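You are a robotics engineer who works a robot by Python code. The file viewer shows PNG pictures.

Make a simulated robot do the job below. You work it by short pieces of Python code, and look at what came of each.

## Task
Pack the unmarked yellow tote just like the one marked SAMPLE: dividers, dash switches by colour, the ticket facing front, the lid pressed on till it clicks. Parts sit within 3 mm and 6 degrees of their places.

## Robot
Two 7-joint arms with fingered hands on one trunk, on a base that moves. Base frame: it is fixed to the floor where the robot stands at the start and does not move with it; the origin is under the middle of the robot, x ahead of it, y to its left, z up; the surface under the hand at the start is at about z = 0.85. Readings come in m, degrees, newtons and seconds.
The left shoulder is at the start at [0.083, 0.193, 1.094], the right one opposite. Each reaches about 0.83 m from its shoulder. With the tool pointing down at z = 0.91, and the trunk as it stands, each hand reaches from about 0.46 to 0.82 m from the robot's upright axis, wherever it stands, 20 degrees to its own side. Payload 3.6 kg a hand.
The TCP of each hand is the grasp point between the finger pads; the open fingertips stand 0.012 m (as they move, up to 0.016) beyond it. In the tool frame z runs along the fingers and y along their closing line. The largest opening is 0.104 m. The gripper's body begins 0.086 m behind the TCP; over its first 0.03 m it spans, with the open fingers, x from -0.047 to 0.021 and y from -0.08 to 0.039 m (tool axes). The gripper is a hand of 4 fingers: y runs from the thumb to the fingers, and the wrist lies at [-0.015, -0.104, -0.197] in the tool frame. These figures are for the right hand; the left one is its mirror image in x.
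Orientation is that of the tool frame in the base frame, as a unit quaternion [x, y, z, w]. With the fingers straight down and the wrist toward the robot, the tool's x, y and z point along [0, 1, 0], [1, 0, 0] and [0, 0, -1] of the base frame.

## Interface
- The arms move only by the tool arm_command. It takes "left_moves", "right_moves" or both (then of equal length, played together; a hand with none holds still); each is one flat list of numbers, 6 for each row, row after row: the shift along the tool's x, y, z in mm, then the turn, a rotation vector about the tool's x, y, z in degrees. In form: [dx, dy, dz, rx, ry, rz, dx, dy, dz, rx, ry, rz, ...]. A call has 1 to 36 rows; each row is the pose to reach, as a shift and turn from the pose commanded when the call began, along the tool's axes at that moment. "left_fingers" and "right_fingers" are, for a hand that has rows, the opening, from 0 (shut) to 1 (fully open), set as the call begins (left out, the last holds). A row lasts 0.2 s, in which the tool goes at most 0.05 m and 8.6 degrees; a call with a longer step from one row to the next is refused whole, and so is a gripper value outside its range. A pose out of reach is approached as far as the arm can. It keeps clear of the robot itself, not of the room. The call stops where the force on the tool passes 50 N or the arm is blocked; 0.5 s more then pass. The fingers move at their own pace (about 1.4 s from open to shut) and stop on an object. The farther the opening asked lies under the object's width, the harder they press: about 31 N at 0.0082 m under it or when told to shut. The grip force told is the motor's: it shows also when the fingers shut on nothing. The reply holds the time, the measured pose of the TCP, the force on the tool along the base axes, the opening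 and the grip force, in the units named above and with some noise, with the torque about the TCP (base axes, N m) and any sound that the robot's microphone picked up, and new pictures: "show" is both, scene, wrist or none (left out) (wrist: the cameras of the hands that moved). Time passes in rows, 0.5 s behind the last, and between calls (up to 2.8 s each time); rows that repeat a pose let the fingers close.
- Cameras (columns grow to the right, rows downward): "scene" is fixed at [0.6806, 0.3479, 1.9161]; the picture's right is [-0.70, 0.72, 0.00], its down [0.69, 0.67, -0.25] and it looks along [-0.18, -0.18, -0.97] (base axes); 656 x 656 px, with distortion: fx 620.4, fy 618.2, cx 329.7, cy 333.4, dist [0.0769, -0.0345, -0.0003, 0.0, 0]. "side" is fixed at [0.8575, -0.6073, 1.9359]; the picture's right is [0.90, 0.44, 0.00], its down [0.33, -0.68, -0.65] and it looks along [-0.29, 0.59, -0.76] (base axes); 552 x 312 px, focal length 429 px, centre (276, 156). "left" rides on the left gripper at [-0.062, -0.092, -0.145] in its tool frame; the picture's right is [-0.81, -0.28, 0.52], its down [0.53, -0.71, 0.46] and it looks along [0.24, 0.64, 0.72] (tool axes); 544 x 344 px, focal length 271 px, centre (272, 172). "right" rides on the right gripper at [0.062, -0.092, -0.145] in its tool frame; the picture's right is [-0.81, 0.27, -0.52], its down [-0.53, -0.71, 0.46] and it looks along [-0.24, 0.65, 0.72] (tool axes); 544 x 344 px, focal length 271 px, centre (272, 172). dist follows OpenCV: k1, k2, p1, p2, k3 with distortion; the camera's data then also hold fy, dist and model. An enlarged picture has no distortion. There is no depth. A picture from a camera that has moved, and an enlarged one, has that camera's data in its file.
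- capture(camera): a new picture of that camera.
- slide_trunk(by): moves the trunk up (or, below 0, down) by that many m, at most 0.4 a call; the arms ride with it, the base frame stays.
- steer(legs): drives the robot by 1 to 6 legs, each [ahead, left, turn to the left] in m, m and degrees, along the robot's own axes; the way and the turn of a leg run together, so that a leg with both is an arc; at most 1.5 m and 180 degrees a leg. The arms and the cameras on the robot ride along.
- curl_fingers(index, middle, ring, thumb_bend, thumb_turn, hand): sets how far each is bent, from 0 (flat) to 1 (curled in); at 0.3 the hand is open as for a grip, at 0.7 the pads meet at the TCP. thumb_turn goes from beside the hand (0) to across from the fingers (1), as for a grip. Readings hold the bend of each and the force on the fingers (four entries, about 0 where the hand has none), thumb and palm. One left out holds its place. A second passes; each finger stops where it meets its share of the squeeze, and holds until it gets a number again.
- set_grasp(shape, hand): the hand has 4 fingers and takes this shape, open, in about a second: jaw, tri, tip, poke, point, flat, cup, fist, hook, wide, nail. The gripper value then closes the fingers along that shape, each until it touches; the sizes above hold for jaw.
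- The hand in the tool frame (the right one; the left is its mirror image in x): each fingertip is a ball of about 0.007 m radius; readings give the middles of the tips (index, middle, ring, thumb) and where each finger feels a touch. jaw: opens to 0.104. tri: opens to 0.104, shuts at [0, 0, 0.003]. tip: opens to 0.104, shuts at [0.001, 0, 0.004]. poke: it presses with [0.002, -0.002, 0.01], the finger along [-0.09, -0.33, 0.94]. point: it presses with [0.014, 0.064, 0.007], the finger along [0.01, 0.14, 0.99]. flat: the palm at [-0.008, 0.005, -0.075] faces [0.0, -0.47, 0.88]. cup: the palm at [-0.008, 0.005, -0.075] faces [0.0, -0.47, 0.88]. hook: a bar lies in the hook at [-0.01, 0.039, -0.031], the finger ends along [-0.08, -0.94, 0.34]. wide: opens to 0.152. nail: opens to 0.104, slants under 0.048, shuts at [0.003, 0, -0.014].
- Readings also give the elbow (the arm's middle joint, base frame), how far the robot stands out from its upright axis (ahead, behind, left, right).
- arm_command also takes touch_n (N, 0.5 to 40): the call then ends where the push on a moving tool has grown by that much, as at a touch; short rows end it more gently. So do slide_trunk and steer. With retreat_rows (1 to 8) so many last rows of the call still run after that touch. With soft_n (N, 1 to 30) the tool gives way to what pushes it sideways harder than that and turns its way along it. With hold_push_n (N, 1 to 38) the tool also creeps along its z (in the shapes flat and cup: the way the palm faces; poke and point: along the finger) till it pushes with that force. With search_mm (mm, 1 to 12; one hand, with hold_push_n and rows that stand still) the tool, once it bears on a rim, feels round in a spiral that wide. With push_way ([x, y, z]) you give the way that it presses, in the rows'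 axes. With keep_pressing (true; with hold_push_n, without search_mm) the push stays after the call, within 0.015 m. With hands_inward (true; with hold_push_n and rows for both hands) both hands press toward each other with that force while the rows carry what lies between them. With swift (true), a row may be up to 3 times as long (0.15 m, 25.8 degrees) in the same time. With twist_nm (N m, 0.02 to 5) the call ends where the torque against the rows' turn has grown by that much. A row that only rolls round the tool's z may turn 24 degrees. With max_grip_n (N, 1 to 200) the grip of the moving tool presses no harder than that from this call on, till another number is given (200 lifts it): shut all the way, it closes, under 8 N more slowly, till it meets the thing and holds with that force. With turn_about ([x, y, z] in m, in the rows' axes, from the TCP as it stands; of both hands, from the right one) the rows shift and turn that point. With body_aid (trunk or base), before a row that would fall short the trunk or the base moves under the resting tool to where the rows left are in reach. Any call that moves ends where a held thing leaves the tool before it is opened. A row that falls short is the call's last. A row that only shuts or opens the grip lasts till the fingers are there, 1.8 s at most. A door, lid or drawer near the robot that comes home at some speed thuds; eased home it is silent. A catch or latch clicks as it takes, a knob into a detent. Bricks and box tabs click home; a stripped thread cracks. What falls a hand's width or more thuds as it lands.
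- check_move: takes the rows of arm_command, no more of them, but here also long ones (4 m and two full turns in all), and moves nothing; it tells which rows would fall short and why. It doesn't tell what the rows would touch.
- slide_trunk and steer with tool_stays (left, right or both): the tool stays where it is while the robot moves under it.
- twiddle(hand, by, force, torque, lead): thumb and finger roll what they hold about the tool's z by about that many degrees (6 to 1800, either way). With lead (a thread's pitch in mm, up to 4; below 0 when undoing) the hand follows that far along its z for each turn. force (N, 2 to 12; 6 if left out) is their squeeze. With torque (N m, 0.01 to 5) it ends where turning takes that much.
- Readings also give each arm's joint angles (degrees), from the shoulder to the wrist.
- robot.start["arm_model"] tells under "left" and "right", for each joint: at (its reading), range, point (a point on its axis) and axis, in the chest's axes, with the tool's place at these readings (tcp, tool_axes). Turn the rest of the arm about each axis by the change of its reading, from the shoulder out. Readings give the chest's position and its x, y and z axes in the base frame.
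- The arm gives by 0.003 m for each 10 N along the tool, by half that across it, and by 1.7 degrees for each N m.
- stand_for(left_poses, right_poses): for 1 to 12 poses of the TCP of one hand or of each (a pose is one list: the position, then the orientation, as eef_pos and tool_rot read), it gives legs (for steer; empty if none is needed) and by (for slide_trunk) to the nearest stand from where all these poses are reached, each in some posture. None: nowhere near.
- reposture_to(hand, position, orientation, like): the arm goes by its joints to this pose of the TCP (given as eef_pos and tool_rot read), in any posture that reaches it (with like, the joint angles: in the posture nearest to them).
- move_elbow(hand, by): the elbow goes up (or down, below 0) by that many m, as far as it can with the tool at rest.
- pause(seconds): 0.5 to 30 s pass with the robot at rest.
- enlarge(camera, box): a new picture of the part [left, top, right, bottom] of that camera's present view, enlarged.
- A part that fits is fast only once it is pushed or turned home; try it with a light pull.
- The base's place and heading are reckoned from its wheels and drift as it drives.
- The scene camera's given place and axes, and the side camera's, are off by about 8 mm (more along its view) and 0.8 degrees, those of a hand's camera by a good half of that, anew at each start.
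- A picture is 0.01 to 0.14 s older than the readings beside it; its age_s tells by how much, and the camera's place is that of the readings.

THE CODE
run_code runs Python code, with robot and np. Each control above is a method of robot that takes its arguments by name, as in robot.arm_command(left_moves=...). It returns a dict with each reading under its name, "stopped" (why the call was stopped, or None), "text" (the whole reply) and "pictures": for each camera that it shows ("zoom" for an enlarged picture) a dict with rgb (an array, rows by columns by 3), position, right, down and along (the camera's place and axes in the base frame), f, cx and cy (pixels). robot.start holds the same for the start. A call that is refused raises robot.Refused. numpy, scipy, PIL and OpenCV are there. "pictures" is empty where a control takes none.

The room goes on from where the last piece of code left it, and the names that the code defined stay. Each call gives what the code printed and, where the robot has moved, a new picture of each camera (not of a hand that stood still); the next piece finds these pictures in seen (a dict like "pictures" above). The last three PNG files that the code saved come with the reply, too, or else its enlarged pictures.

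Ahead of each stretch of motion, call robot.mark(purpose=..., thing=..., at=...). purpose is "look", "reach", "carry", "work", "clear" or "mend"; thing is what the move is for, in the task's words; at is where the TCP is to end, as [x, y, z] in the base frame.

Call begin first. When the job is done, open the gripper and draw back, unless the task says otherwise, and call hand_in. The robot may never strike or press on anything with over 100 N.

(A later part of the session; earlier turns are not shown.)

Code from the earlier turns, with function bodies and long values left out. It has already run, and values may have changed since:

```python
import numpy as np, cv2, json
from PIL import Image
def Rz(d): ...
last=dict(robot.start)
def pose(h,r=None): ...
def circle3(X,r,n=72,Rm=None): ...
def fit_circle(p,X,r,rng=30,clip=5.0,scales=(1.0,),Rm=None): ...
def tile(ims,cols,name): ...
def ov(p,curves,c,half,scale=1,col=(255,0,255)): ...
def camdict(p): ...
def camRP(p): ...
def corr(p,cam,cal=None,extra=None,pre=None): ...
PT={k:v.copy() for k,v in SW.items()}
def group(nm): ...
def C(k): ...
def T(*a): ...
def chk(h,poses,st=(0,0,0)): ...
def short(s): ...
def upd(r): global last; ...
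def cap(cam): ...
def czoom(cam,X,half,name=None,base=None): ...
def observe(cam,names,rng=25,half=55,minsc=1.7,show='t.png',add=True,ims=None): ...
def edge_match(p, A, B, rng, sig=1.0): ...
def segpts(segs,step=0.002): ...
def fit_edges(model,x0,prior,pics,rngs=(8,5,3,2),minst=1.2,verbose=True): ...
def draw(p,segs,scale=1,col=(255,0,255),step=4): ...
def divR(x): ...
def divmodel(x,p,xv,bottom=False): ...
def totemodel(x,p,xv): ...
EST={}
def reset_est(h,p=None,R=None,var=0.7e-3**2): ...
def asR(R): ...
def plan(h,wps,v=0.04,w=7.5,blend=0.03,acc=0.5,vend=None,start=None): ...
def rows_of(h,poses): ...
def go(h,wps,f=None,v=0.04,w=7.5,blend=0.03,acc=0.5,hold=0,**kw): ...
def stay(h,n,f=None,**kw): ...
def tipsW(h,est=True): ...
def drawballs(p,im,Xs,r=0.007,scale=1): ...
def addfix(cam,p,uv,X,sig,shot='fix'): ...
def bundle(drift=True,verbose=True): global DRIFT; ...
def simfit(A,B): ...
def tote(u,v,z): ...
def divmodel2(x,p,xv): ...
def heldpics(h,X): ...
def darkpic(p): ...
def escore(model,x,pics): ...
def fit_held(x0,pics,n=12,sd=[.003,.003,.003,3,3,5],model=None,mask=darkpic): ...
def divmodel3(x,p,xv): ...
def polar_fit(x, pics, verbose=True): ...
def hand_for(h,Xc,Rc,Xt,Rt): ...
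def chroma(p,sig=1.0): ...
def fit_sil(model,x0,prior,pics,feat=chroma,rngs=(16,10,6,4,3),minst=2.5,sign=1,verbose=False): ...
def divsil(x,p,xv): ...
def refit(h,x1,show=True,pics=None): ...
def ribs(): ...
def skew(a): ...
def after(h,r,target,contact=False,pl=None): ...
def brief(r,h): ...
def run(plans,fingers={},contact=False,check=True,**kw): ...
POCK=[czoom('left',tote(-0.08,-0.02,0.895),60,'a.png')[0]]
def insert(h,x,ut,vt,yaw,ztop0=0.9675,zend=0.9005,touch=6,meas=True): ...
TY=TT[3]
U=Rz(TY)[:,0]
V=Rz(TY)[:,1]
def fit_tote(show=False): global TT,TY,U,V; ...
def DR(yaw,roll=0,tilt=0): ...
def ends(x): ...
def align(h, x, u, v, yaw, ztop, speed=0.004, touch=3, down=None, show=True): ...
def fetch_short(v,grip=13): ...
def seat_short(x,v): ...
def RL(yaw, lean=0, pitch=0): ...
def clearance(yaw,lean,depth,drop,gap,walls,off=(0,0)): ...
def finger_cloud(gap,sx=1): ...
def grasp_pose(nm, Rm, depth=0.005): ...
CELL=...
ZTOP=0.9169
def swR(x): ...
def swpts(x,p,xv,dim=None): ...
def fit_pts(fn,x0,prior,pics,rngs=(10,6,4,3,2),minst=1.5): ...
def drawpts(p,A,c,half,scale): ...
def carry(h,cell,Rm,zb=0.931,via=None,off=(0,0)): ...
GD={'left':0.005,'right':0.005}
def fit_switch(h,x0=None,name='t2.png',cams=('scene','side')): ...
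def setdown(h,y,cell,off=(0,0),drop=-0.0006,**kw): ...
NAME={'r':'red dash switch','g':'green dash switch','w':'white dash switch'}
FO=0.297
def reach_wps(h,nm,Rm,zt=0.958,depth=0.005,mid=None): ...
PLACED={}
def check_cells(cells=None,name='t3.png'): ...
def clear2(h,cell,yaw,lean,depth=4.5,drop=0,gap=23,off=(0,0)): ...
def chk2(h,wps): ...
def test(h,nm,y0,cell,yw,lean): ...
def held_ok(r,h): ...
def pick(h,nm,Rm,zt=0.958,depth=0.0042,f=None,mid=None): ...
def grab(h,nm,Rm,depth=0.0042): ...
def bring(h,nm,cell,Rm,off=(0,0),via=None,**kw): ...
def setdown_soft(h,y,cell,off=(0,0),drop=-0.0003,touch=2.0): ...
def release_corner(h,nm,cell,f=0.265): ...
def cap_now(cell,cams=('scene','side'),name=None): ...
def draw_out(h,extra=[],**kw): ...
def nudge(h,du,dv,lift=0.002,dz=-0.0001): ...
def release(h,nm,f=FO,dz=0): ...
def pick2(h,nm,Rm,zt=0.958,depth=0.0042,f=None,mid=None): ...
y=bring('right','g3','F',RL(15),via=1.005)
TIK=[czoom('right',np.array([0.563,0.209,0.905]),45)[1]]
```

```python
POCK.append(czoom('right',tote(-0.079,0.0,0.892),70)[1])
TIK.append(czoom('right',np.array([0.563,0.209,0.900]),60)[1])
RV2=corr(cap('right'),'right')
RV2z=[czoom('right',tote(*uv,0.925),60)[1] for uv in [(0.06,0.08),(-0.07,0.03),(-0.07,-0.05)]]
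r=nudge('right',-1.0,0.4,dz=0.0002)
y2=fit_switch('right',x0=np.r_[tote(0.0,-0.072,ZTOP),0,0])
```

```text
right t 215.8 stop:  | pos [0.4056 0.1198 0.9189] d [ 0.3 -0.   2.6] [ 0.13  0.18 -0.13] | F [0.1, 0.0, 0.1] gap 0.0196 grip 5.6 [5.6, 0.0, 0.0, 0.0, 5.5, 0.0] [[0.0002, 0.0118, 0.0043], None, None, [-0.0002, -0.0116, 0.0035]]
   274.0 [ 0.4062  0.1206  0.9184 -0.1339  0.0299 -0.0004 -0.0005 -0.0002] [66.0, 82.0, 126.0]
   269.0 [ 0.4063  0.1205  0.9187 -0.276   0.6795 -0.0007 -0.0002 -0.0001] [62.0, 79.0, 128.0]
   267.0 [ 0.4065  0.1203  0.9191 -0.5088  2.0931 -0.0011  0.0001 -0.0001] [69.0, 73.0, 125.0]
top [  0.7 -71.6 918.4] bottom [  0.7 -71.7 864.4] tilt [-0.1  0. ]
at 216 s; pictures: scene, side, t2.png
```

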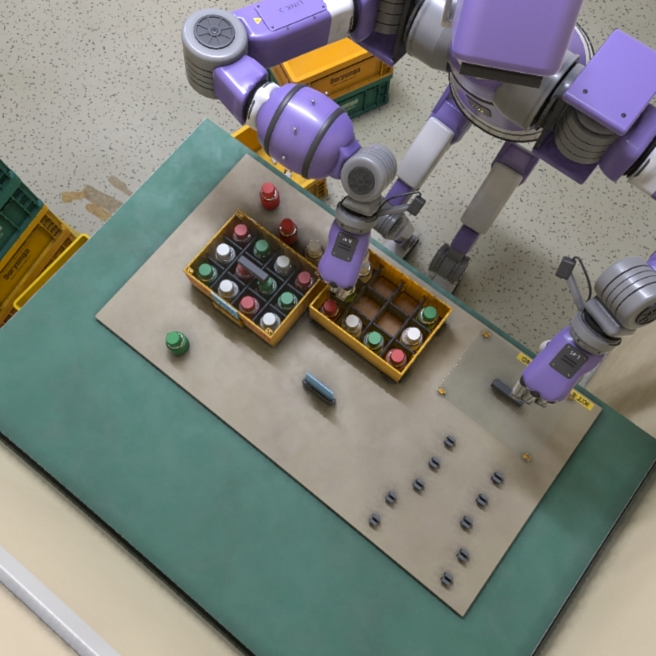

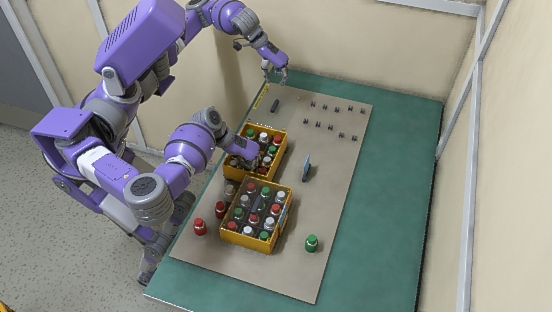

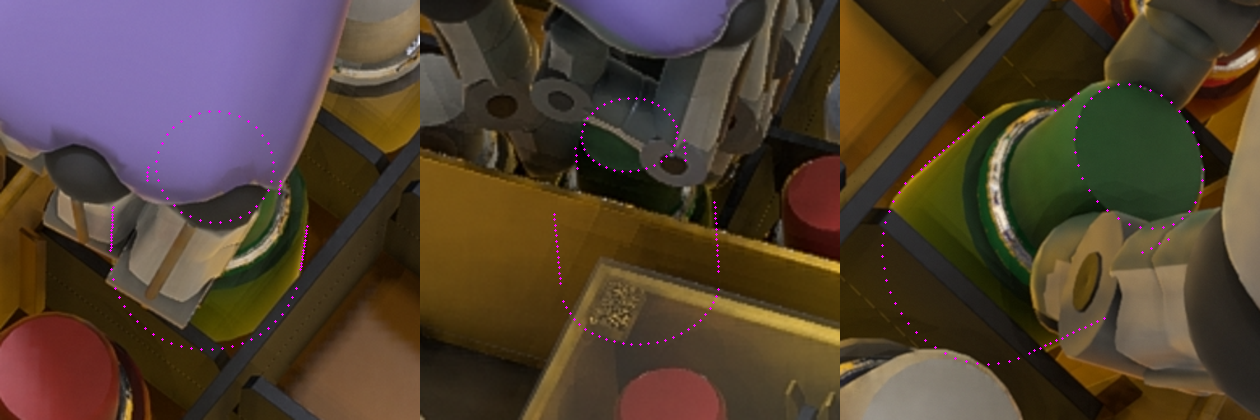

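```python
r=release('right','g3',f=0.285,dz=-0.0011); PLACED['F']='g3'
assert max(r['right_finger forces'])<1.0
y2=fit_switch('right',x0=np.r_[tote(0.0,-0.072,ZTOP),0,0],name='t1.png')
assert np.linalg.norm((Rz(-TY)@(y2[:3]-tote(*CELL['F'],ZTOP)))[:2])<0.002
r=pick2('right','g2',RL(8),zt=0.975)
check_cells(['F','I','C'],'t3.png')
y=bring('right','g2','G',RL(30),via=1.02)
```

```text
right t 216.9 stop:  | pos [0.4053 0.1186 0.9162] d [-0.  -1.2  1. ] [ 0.13  0.18 -0.13] | F [-0.21, -0.19, 0.36] gap 0.0273 grip 0.2 [0.0, 0.0, 0.0, 0.1, 0.0, 0.0] 
   282.0 [ 0.4058  0.12    0.9165  0.4384 -1.1383  0.0001 -0.0005  0.0001] [77.0, 73.0, 132.0]
   279.0 [ 0.4061  0.1199  0.9167  0.3428 -0.3385 -0.0004 -0.0003  0.0001] [80.0, 70.0, 129.0]
   258.0 [ 0.406   0.1189  0.9179  0.0332  1.8568 -0.0011  0.0009  0.0002] [69.0, 61.0, 128.0]
top [  0.3 -72.2 916.5] bottom [  1.4 -71.9 862.5] tilt [ 0.4 -1.1]
right t 220.4 stop:  | pos [ 0.6829 -0.0215  0.9136] d [ 0.6 -0.6  0.5] [0.21 0.27 0.16] | F [-0.3, 0.2, -0.5] gap 0.0296 grip 0.0 [0.1, 0.0, 0.0, 0.1, 0.0, 0.1] 
right t 221.1 stop:  | pos [ 0.6824 -0.0207  0.9119] d [ 0.5 -0.1 -0.1] [0.23 0.1  0.16] | F [1.4, -0.4, 0.5] gap 0.0226 grip 5.8 [0.6, 0.0, 0.0, 0.0, 0.4, 0.1] [[0.0004, 0.0108, 0.0042], None, None, [0.0003, -0.0132, 0.0037]]
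Traceback (most recent call last):
  File "code119", line 6, in <module>
    r=pick2('right','g2',RL(8),zt=0.975)
  File "code116", line 10, in pick2
    return grab(h,nm,Rm,depth)
  File "code77", line 16, in grab
    assert held_ok(r,h),'grip'
           ~~~~~~~^^^^^
AssertionError: grip
at 221 s; pictures: scene, right, side, t1.png
```

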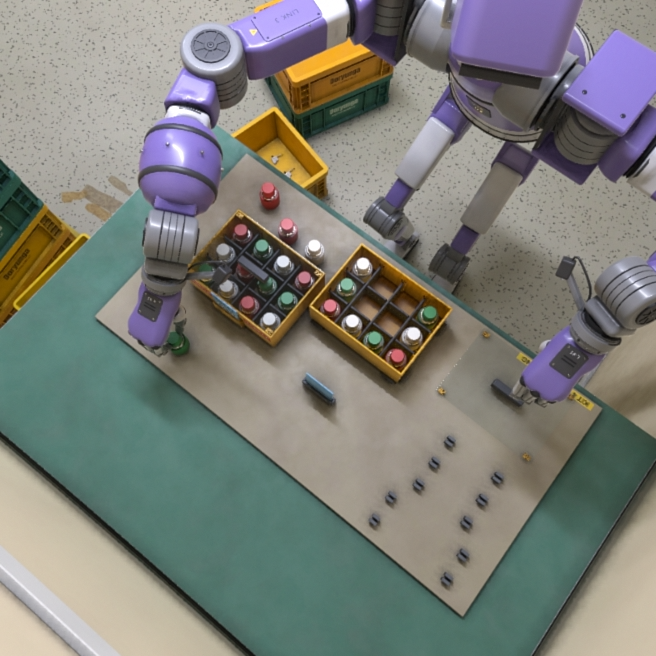

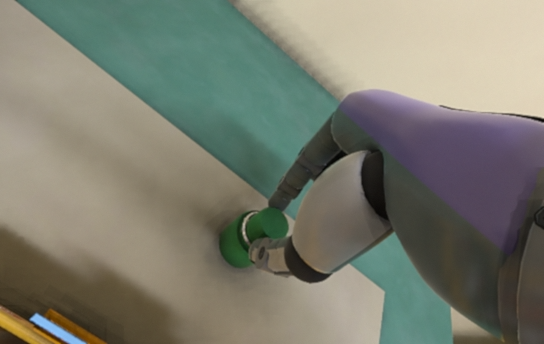

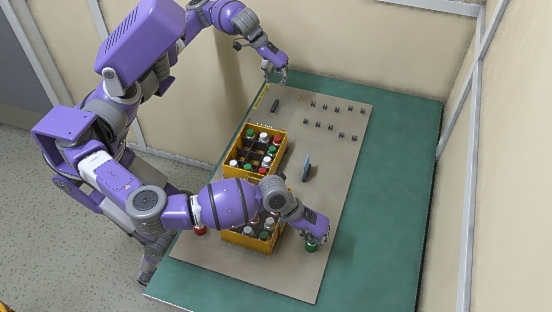

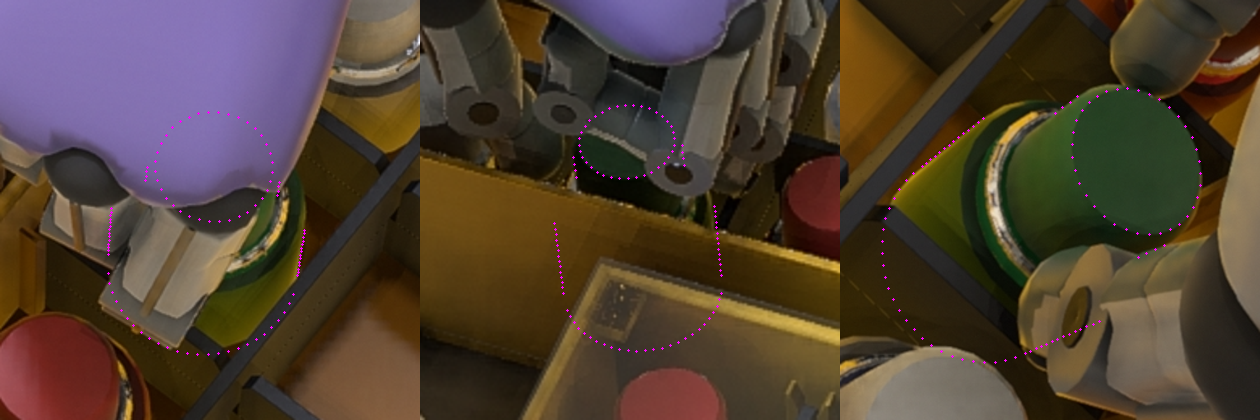

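```python
c=robot.capture('right'); print(c['text'][:1500])
check_cells(['F','I','C'],'t3.png')
```

```text
Traceback (most recent call last):
  File "code120", line 2, in <module>
    c=robot.capture('right'); print(c['text'][:1500])
TypeError: Robot.__getattr__.<locals>.call() takes 0 positional arguments but 1 was given
at 221 s; pictures: none, as the robot has not moved
```

```python
c=robot.capture(camera='right'); print(c['text'][:1500])
check_cells(['F','I','C'],'t3.png')
```

```text
taken
F g3 | scene d(u,v)=(0.2,-0.6) r1.00 sc3.3 | side d(u,v)=(0.2,-0.5) r1.01 sc2.9
I w3 | scene d(u,v)=(0.6,-1.3) r1.02 sc3.4 | side d(u,v)=(0.8,-1.2) r1.02 sc3.7
C r3 | scene d(u,v)=(0.7,1.0) r1.00 sc3.5 | side d(u,v)=(0.6,1.1) r1.02 sc3.0
at 221 s; pictures: t3.png
```

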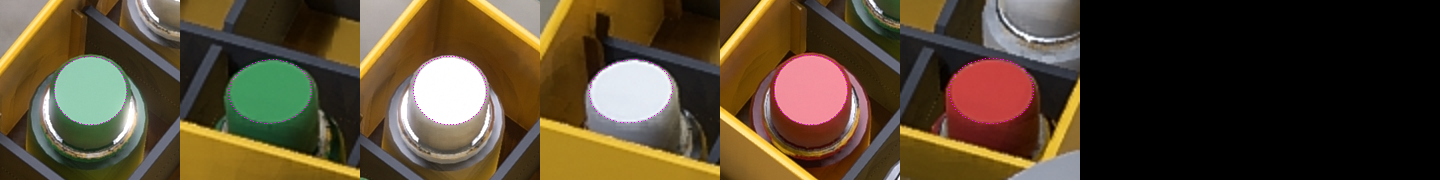

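```python
r=stay('right',1,f=0,max_grip_n=6,contact=True)
assert held_ok(r,'right')
y=bring('right','g2','G',RL(30),via=1.02)
```

```text
right t 221.8 stop:  | pos [ 0.6824 -0.0207  0.9118] d [ 0.5 -0.1 -0.2] [0.23 0.1  0.16] | F [-0.17, 0.11, 0.4] gap 0.021 grip 6.3 [5.1, 0.0, 0.0, 0.0, 5.0, 0.0] [[0.0001, 0.0115, 0.0044], None, None, [0.0006, -0.0131, 0.0024]]
!! off target by [-0.0034 -0.0004 -0.0023] [ 0.1026 -0.0512 -0.0718]
right t 225.2 stop:  | pos [0.3966 0.1676 0.9818] d [-0.1 -0.  -0.1] [ 0.04 -0.02 -0.03] | F [-0.8, 0.1, -0.3] gap 0.021 grip 6.2 [5.0, 0.1, 0.0, 0.1, 5.0, 0.0] [[0.0004, 0.0102, 0.0042], None, None, [0.0014, -0.0121, 0.0035]]
[[-0.0006, 0.0163, 0.0036], [-0.0083, -0.0029, -0.0581], [-0.0252, -0.0039, -0.0666], [0.0006, -0.0174, 0.0027]]
   410.0 [ 0.3961  0.1685  0.9827 -0.2886  0.0889 -0.0013  0.0002 -0.0003] [97.0, 163.0, 150.0]
   408.0 [ 0.396   0.1687  0.9825 -0.3198  0.0722 -0.0012  0.     -0.0002] [95.0, 163.0, 150.0]
   404.0 [ 0.3961  0.1684  0.9827 -0.2018  0.1319 -0.0012  0.0003 -0.0004] [96.0, 159.0, 149.0]
top [ -3.6 -22.8 982.7] bottom [ -3.7 -23.1 928.7] tilt [-0.3  0.1]
at 225 s; pictures: scene, right, side, t2.png
```

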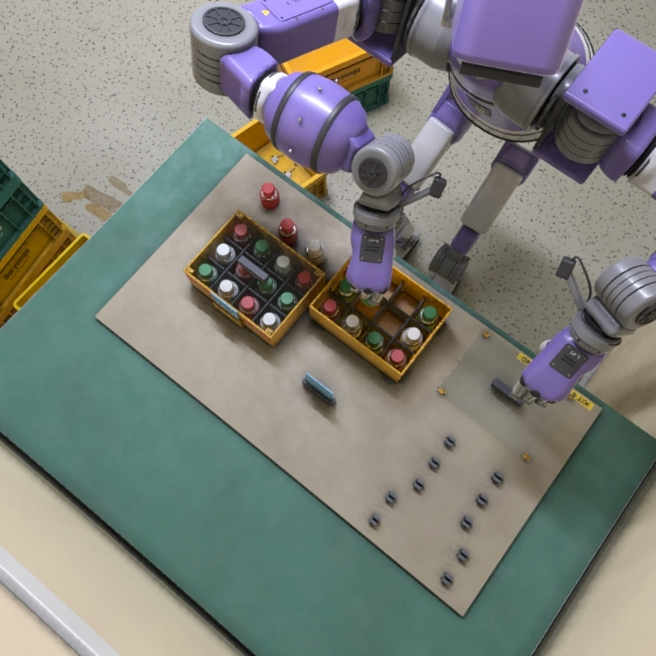

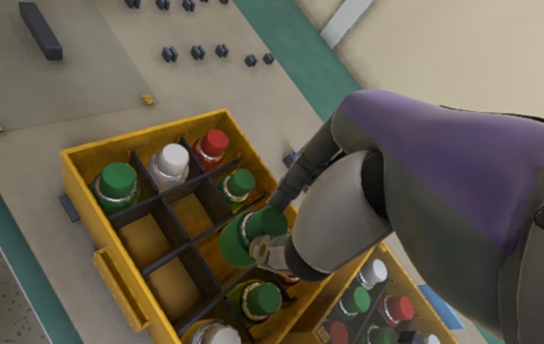

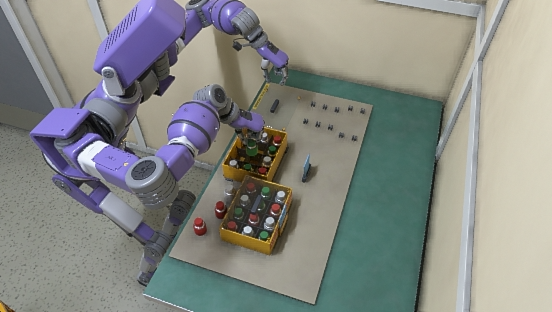

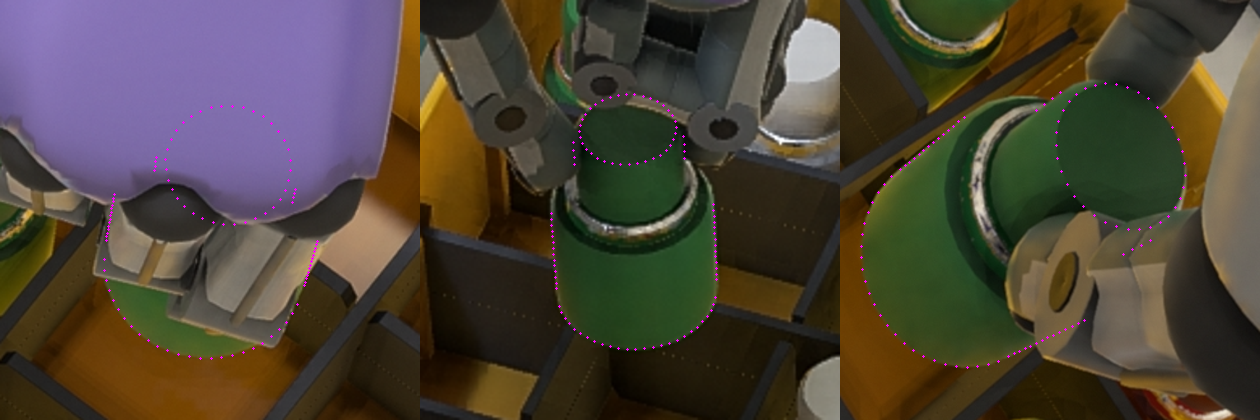

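```python
POCK.append(czoom('right',tote(-0.079,0.0,0.892),60)[1])
RV3=corr(cap('right'),'right')
y=fit_switch('right')
print(seen['right']['position'], cap('right')['position'])
```

```text
404.0 [ 0.3962  0.1682  0.9829 -0.1386  0.0729 -0.0013  0.0004 -0.0005] [88.0, 162.0, 154.0]
   404.0 [ 0.3961  0.1683  0.9828 -0.2021  0.0748 -0.0013  0.0003 -0.0004] [89.0, 160.0, 155.0]
   398.0 [ 0.3962  0.1682  0.9829 -0.1674  0.0464 -0.0014  0.0005 -0.0005] [84.0, 160.0, 154.0]
top [ -3.5 -23.1 982.9] bottom [ -3.6 -23.3 928.9] tilt [-0.1  0.1]
[0.2842 0.1624 1.1259] [0.2842 0.1624 1.1259]
at 225 s; pictures: t2.png
```

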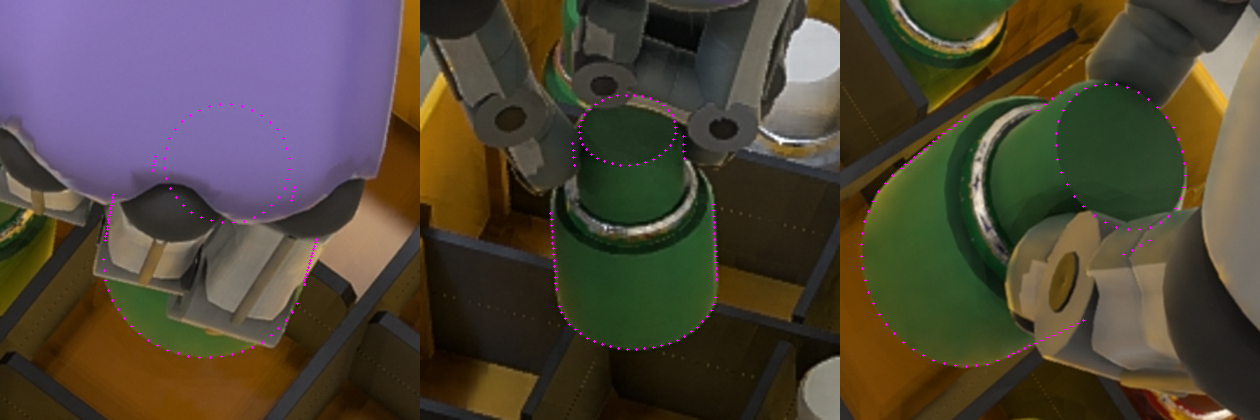

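```python
def lower_in(h,y,cell,gain=0.45,above=0.007):
    e=EST[h]; b=y[:3]+swR(y)@np.array([0,0,-0.027])
    d=(tote(*CELL[cell],0)-b)*gain; d[2]=ZTOP+above-y[2]; print('shift mm',(d*1000).round(1))
    prof=[0.04,0.16,0.36,0.58,0.77,0.9,0.97,1]
    pl=[(e['p']+np.r_[d[:2]*min(1,(k+1)/2),d[2]*a],e['R']) for k,a in enumerate(prof)]
    return run({h:pl})
def last_bit(h,y,cell,gain=0.8,drop=-0.0002):
    e=EST[h]; b=y[:3]+swR(y)@np.array([0,0,-0.015])
    d=(tote(*CELL[cell],0)-b)*gain; d[2]=ZTOP+drop-y[2]; print('shift mm',(d*1000).round(1))
    pl=[(e['p']+np.r_[d[:2]*min(1,(k+1)/2),d[2]*a],e['R']) for k,a in enumerate([0.25,0.55,0.85,1])]
    return run({h:pl},contact=True)
r=lower_in('right',y,'G')
y=fit_switch('right')
```

```text
shift mm [  1.6  -0.2 -59. ]
right t 227.1 stop:  | pos [0.4009 0.169  0.9249] d [1.2 0.8 1. ] [-0.    0.03  0.01] | F [0.2, 0.0, 0.0] gap 0.021 grip 6.1 [5.0, 0.1, 0.0, 0.0, 5.1, 0.1] [[0.0003, 0.0114, 0.0035], None, None, [0.0011, -0.0125, 0.0029]]
   272.0 [ 0.4012  0.1697  0.9238 -0.3807  0.4477 -0.0007 -0.0009  0.0002] [75.0, 85.0, 112.0]
   254.0 [ 0.4007  0.1696  0.9239 -0.4058  0.7087 -0.0003 -0.0007  0.0002] [66.0, 76.0, 112.0]
   220.0 [ 0.4004  0.1703  0.9232 -3.9646  1.2032  0.0007 -0.0012  0.0003] [81.0, 62.0, 77.0]
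top [  1.7 -22.3 923.8] bottom [  1.2 -22.6 869.8] tilt [-0.4  0.4]
at 227 s; pictures: scene, right, side, t2.png
```

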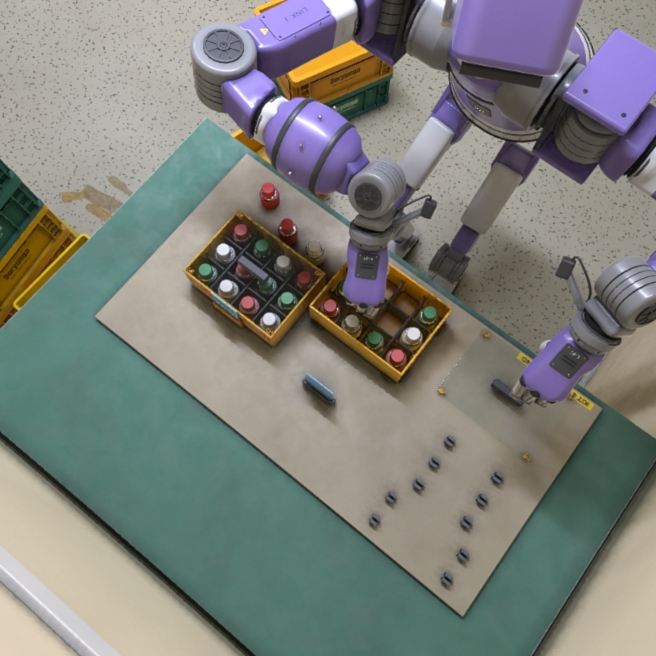

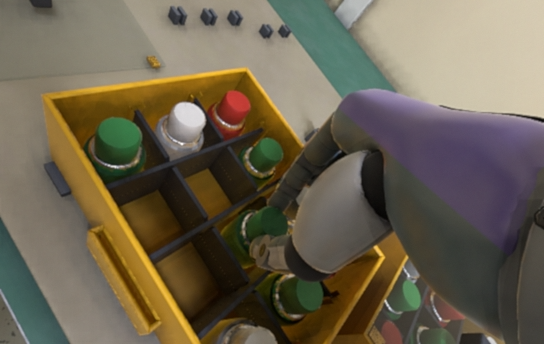

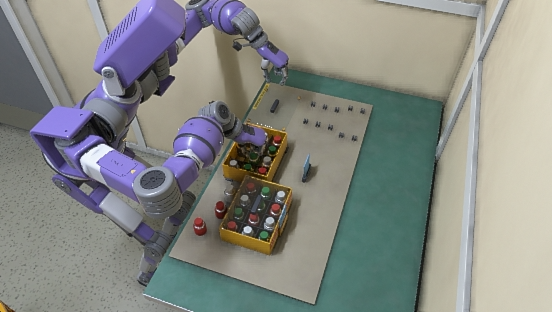

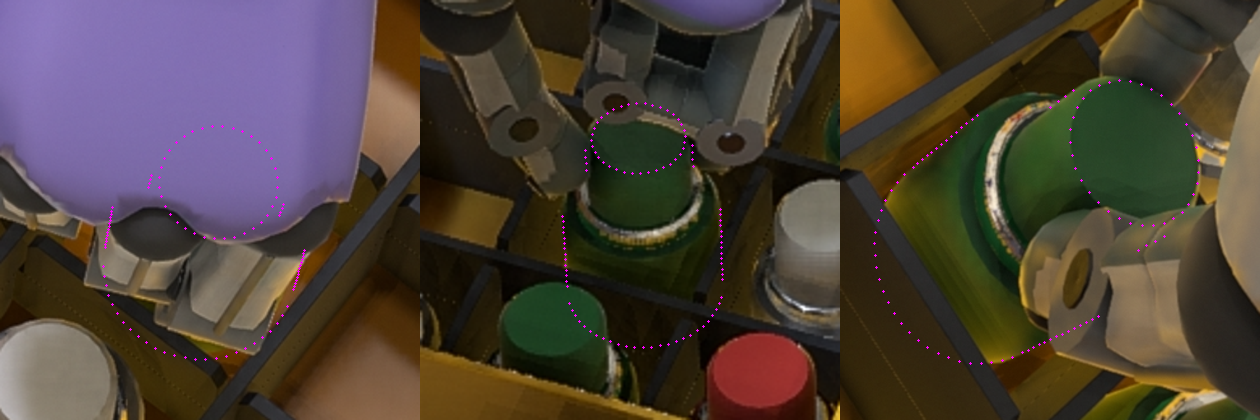

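```python
r=last_bit('right',y,'G',gain=0.75)
y=fit_switch('right')
```

```text
shift mm [-1.  -1.4 -7.1]
right t 228.1 stop:  | pos [0.4005 0.1671 0.9196] d [1.9 0.2 2.8] [-0.    0.03  0.01] | F [1.0, 0.1, 0.3] gap 0.021 grip 5.5 [5.0, 0.0, 0.0, 0.0, 4.9, 0.0] [[0.0003, 0.0112, 0.0048], None, None, [0.0006, -0.0132, 0.0025]]
   207.0 [ 0.3996  0.1687  0.9178 -0.4418  1.165   0.0006 -0.0015 -0.0002] [71.0, 68.0, 68.0]
   203.0 [ 0.3995  0.1694  0.9164 -1.3316 -1.9206 -0.0003 -0.0015 -0.0002] [65.0, 71.0, 67.0]
   196.0 [ 0.3993  0.1692  0.9168 -4.7338  2.0922  0.001  -0.0013  0.0004] [84.0, 70.0, 42.0]
top [ -0.1 -23.1 917.8] bottom [ -1.2 -23.4 863.8] tilt [-0.4  1.2]
at 228 s; pictures: scene, right, side, t2.png
```

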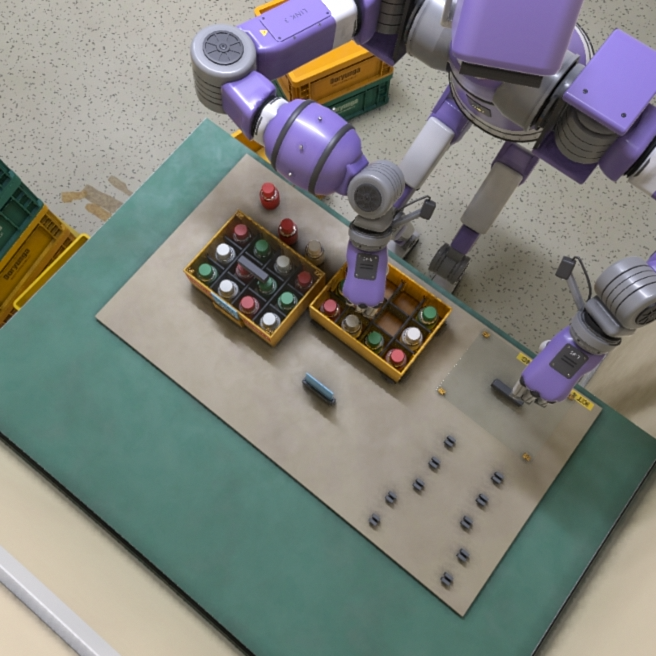

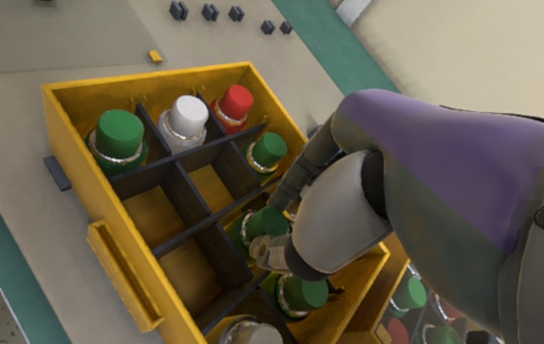

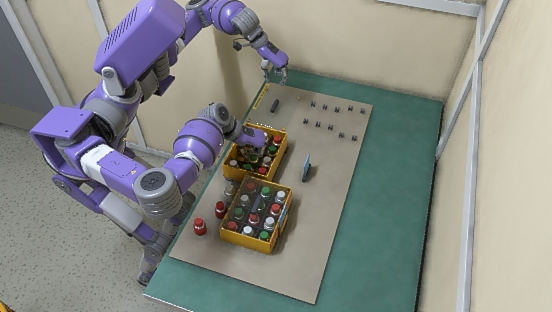

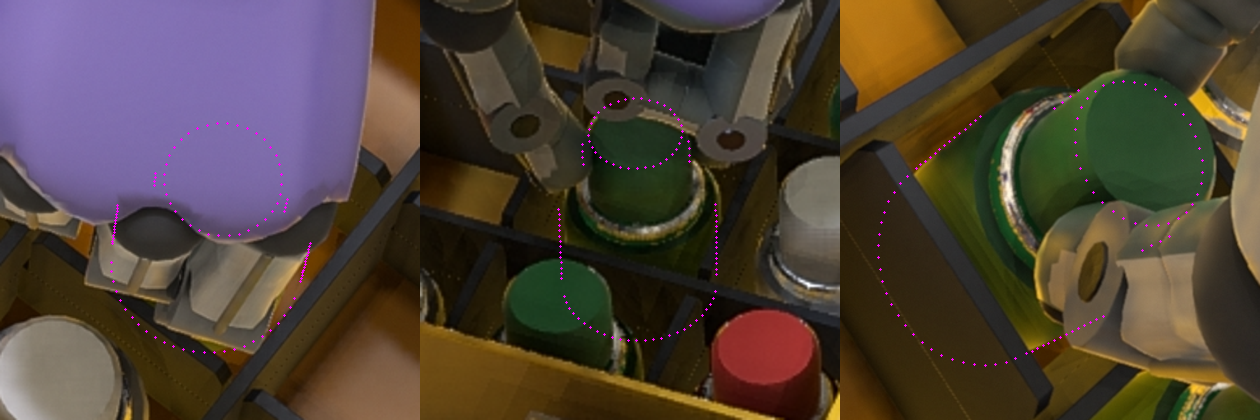

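```python
def fit_sw2(h,name='t2.png'):
    pm,Rm_=pose(h,last); x0=np.r_[pm+Rm_@np.array([0,-0.0003,0.0033])+[0,0,GD[h]-0.0005],0,0]
    return fit_switch(h,x0=x0,name=name)
y=fit_sw2('right')
cap_now('G',cams=('side','right'),name='t1.png')
```

```text
236.0 [ 0.4012  0.1677  0.9195 -0.207  -0.3861 -0.0003 -0.0005  0.0002] [57.0, 78.0, 101.0]
   221.0 [ 0.4004  0.1677  0.9195 -1.3283  4.1409  0.0009 -0.0003  0.0003] [67.0, 60.0, 94.0]
   219.0 [ 0.4006  0.1677  0.9193 -3.9852  2.9895  0.0004 -0.0002  0.0007] [66.0, 68.0, 85.0]
top [  1.4 -24.3 919.5] bottom [  1.7 -24.5 865.5] tilt [-0.2 -0.4]
G [('side', array([ 3.9, -2.7]), 0.9), ('right', array([ 3.1, -0.7]), 1.5)]
at 228 s; pictures: t2.png, t1.png
```

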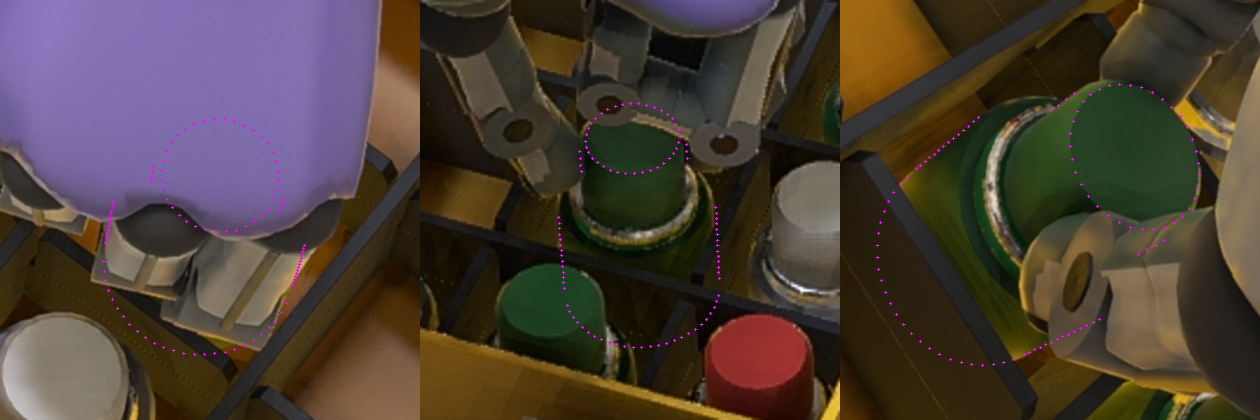

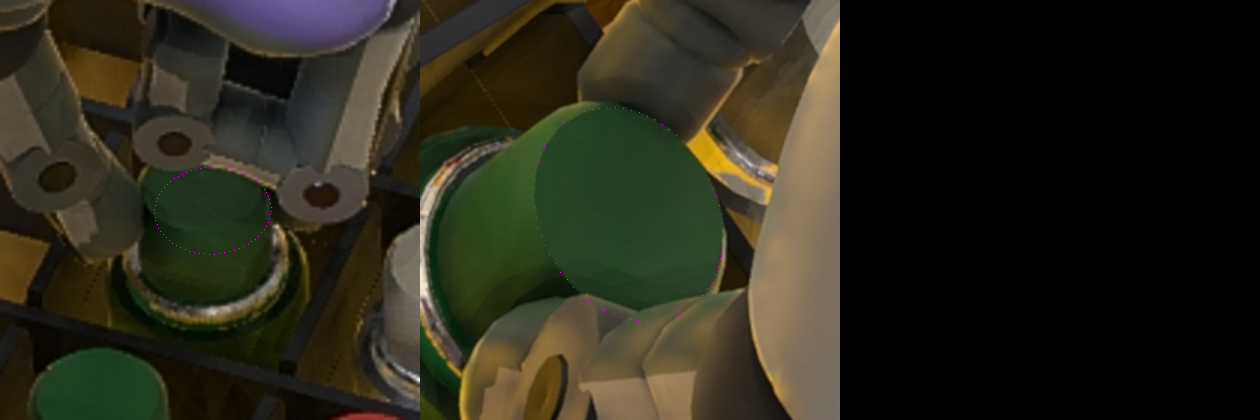

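```python
e=EST['right']; d=-U*0.0004
r=run({'right':[(e['p']+d*a+[0,0,-0.0012*a],e['R']) for a in (0.6,1)]},contact=True)
y=fit_sw2('right')
```

```text
right t 228.8 stop:  | pos [0.4001 0.1674 0.9168] d [1.9 0.6 1.2] [-0.    0.03  0.01] | F [0.1, 0.1, 0.1] gap 0.021 grip 5.7 [5.1, 0.0, 0.0, 0.0, 5.2, 0.0] [[0.0, 0.0107, 0.0039], None, None, [0.0017, -0.0123, 0.0035]]
   227.0 [ 0.3992  0.1682  0.9167 -0.4754  2.2868  0.0003 -0.0014  0.0004] [67.0, 66.0, 94.0]
   225.0 [ 0.3996  0.1677  0.9165 -1.0003  1.5128  0.     -0.0008  0.0003] [65.0, 68.0, 92.0]
   222.0 [ 0.3995  0.168   0.9166 -3.6134  1.7367  0.0003 -0.001   0.0001] [75.0, 69.0, 78.0]
top [ -0.5 -23.6 916.7] bottom [ -2.7 -23.7 862.7] tilt [-0.5  2.3]
at 229 s; pictures: scene, side, t2.png
```

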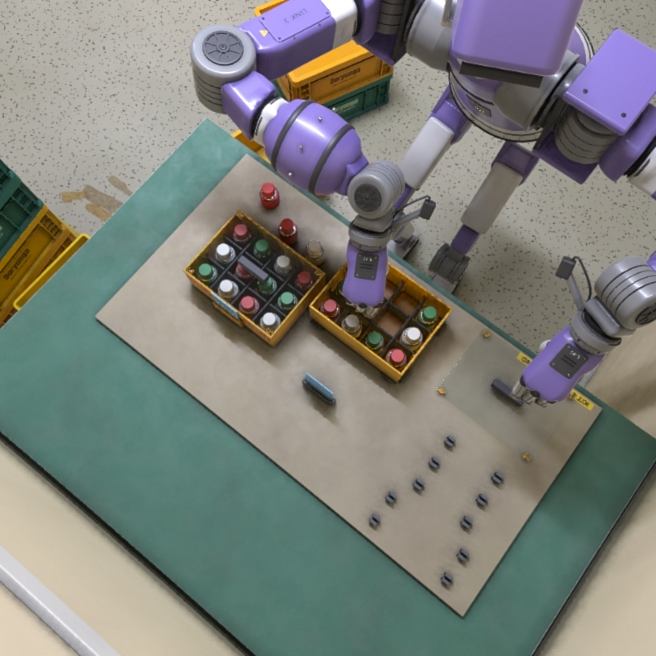

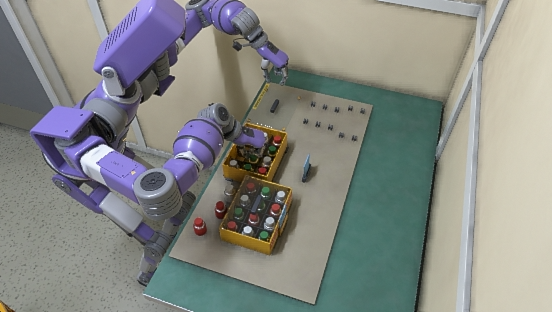

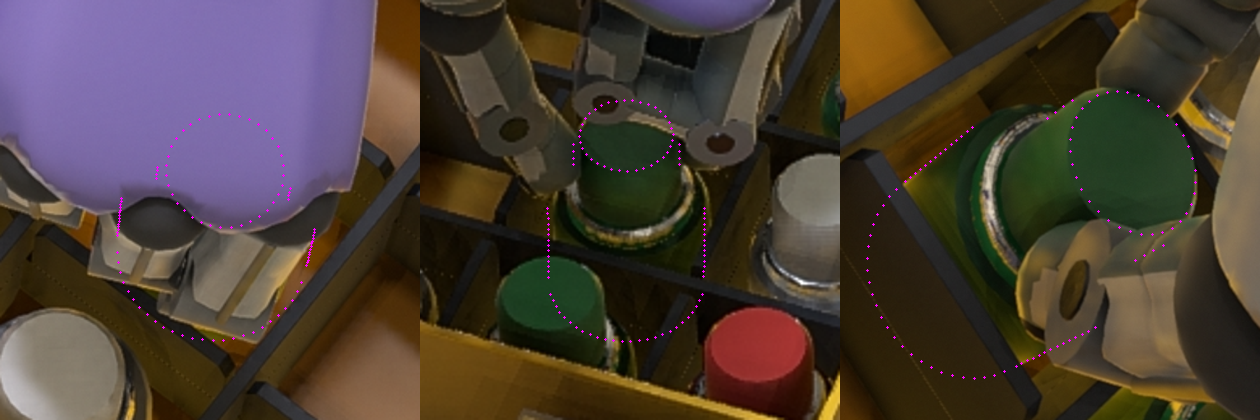

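```python
def grab(h,nm,Rm,depth=0.0042):
    GD[h]=depth
    pg,Rg=grasp_pose(nm,Rm,depth)
    tgt=pg if np.linalg.norm(pg-EST[h]['p'])>0.0012 else EST[h]['p'].copy()
    r=run({h:[(tgt,EST[h]['R'])]*(1 if tgt is not pg else 4)},{h:0},max_grip_n=6,check=False,contact=True)
    if not held_ok(r,h): r=stay(h,1,f=0,max_grip_n=6,contact=True)
    assert held_ok(r,h),'grip'
    return r
r=release('right','g2',f=0.29); PLACED['G']='g2'
assert max(r['right_finger forces'])<1.0
r=pick2('right','w1',RL(58))
check_cells(['G','F','L'],'t3.png')
y=bring('right','w1','J',RL(73))
```

```text
right t 230.3 stop:  | pos [0.3999 0.1672 0.9169] d [1.7 0.4 1.3] [-0.    0.03  0.01] | F [0.04, -0.08, -0.17] gap 0.0305 grip 0.1 [0.0, 0.0, 0.0, 0.0, 0.0, 0.1] 
right t 232.7 stop:  | pos [0.3962 0.0269 0.9126] d [ 1.1 -0.5  0.3] [-0.13  0.06 -0.09] | F [0.2, -0.8, -0.1] gap 0.0306 grip 0.0 [0.1, 0.1, 0.0, 0.0, 0.1, 0.0] 
right t 234.0 stop:  | pos [0.3962 0.0271 0.9128] d [ 1.1 -0.3  0.5] [-0.13  0.06 -0.09] | F [-0.1, -0.04, 0.02] gap 0.0177 grip 6.2 [5.5, 0.0, 0.1, 0.0, 5.2, 0.0] [[0.0006, 0.0111, 0.004], None, None, [0.0006, -0.0124, 0.0031]]
G g2 | scene d(u,v)=(-0.2,-1.3) r1.00 sc3.1 | side d(u,v)=(-0.4,-1.2) r1.02 sc2.7
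F g3 | scene d(u,v)=(0.2,-0.6) r1.00 sc3.3 | side d(u,v)=(0.2,-0.5) r1.01 sc2.9
L w4 | scene d(u,v)=(-1.1,-0.6) r1.02 sc3.3 | side d(u,v)=(-0.9,-0.3) r1.02 sc3.6
right t 236.5 stop:  | pos [0.3468 0.2115 0.9866] d [0.2 1.  1.6] [-0.11  0.15 -0.19] | F [-0.4, -0.8, 0.0] gap 0.0179 grip 6.4 [5.4, 0.0, 0.0, 0.0, 5.2, 0.1] [[0.0013, 0.0109, 0.0037], None, None, [0.0018, -0.0124, 0.0024]]
[[0.0001, 0.0164, 0.0033], [-0.0081, -0.002, -0.0589], [-0.025, -0.0045, -0.0661], [0.0, -0.0176, 0.0021]]
   396.0 [ 0.3452  0.2107  0.9866  0.5154  1.081   0.001  -0.0001  0.0006] [119.0, 227.0, 50.0]
   395.0 [ 0.3449  0.211   0.9866  0.0714  0.6739  0.0014 -0.0011  0.0003] [116.0, 236.0, 43.0]
   374.0 [ 0.3457  0.2105  0.9864  0.7514  1.8077  0.     -0.0005  0.0004] [118.0, 211.0, 45.0]
top [-49.   25.2 986.6] bottom [-49.9  25.8 932.7] tilt [0.5 1.1]
at 237 s; pictures: scene, right, side, t3.png, t2.png
```

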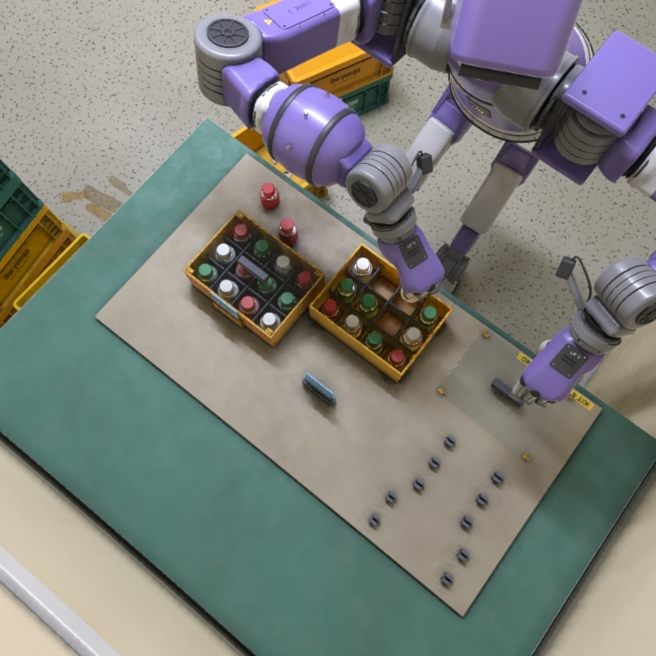

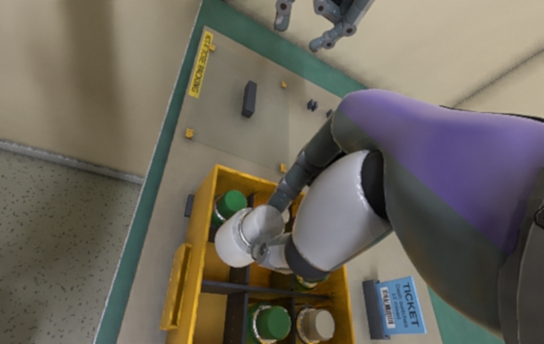

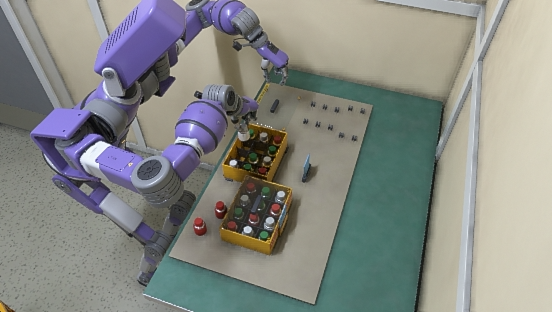

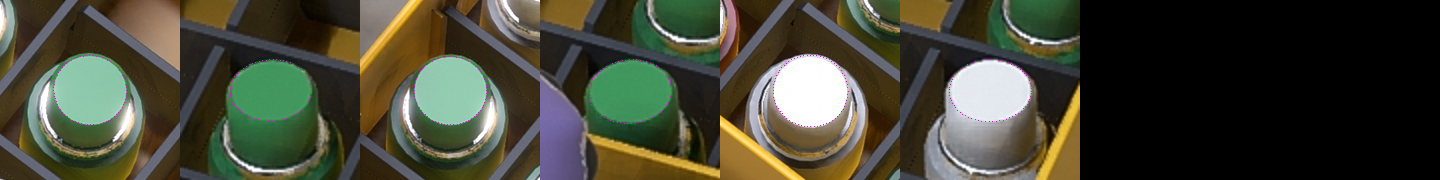

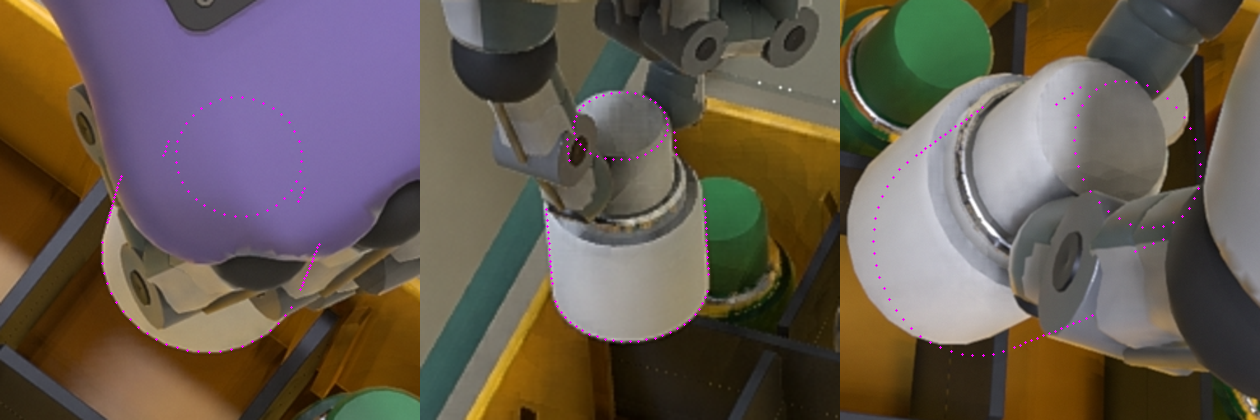

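```python
POCK.append(czoom('right',tote(-0.079,0.0,0.892),55)[1])
TIK.append(czoom('right',np.array([0.563,0.209,0.900]),45)[1])
LIDP3=[czoom('right',np.array((0.345,0.43,0.87)),75)[1]]
RV4=corr(cap('right'),'right')
e=EST['right']; d=U*0.0015-V*0.0007; d[2]=ZTOP+0.0075-y[2]+0.001
prof=[0.04,0.16,0.36,0.58,0.77,0.9,0.97,1]
r=run({'right':[(e['p']+np.r_[d[:2]*min(1,(k+1)/2),d[2]*a],e['R']) for k,a in enumerate(prof)]})
pm,Rm_=pose('right',last); x0=np.r_[pm+Rm_@np.array([0.0025,-0.0003,0.0033])+[0,0,0.0035],0,0]
y=fit_switch('right',x0=x0)
```

```text
right t 238.4 stop:  | pos [0.35   0.2124 0.9247] d [1.3 1.8 0.7] [-0.03  0.12 -0.12] | F [-0.7, -0.4, -0.1] gap 0.0179 grip 6.1 [5.4, 0.0, 0.0, 0.1, 5.3, 0.1] [[0.0004, 0.011, 0.0042], None, None, [0.0005, -0.0129, 0.0032]]
   287.0 [ 0.347   0.2114  0.9234 -0.6555 -0.8536 -0.0007  0.0008  0.0001] [55.0, 128.0, 104.0]
   278.0 [ 0.347   0.2125  0.9227 -1.5905  0.5676 -0.0003  0.0002  0.0004] [54.0, 131.0, 93.0]
   272.0 [0.3463 0.2125 0.9221 2.1964 0.0949 0.0005 0.0002 0.0004] [43.0, 132.0, 97.0]
top [-47.1  25.7 923.4] bottom [-46.4  25.  869.4] tilt [-0.7 -0.9]
at 238 s; pictures: scene, right, side, t2.png
```

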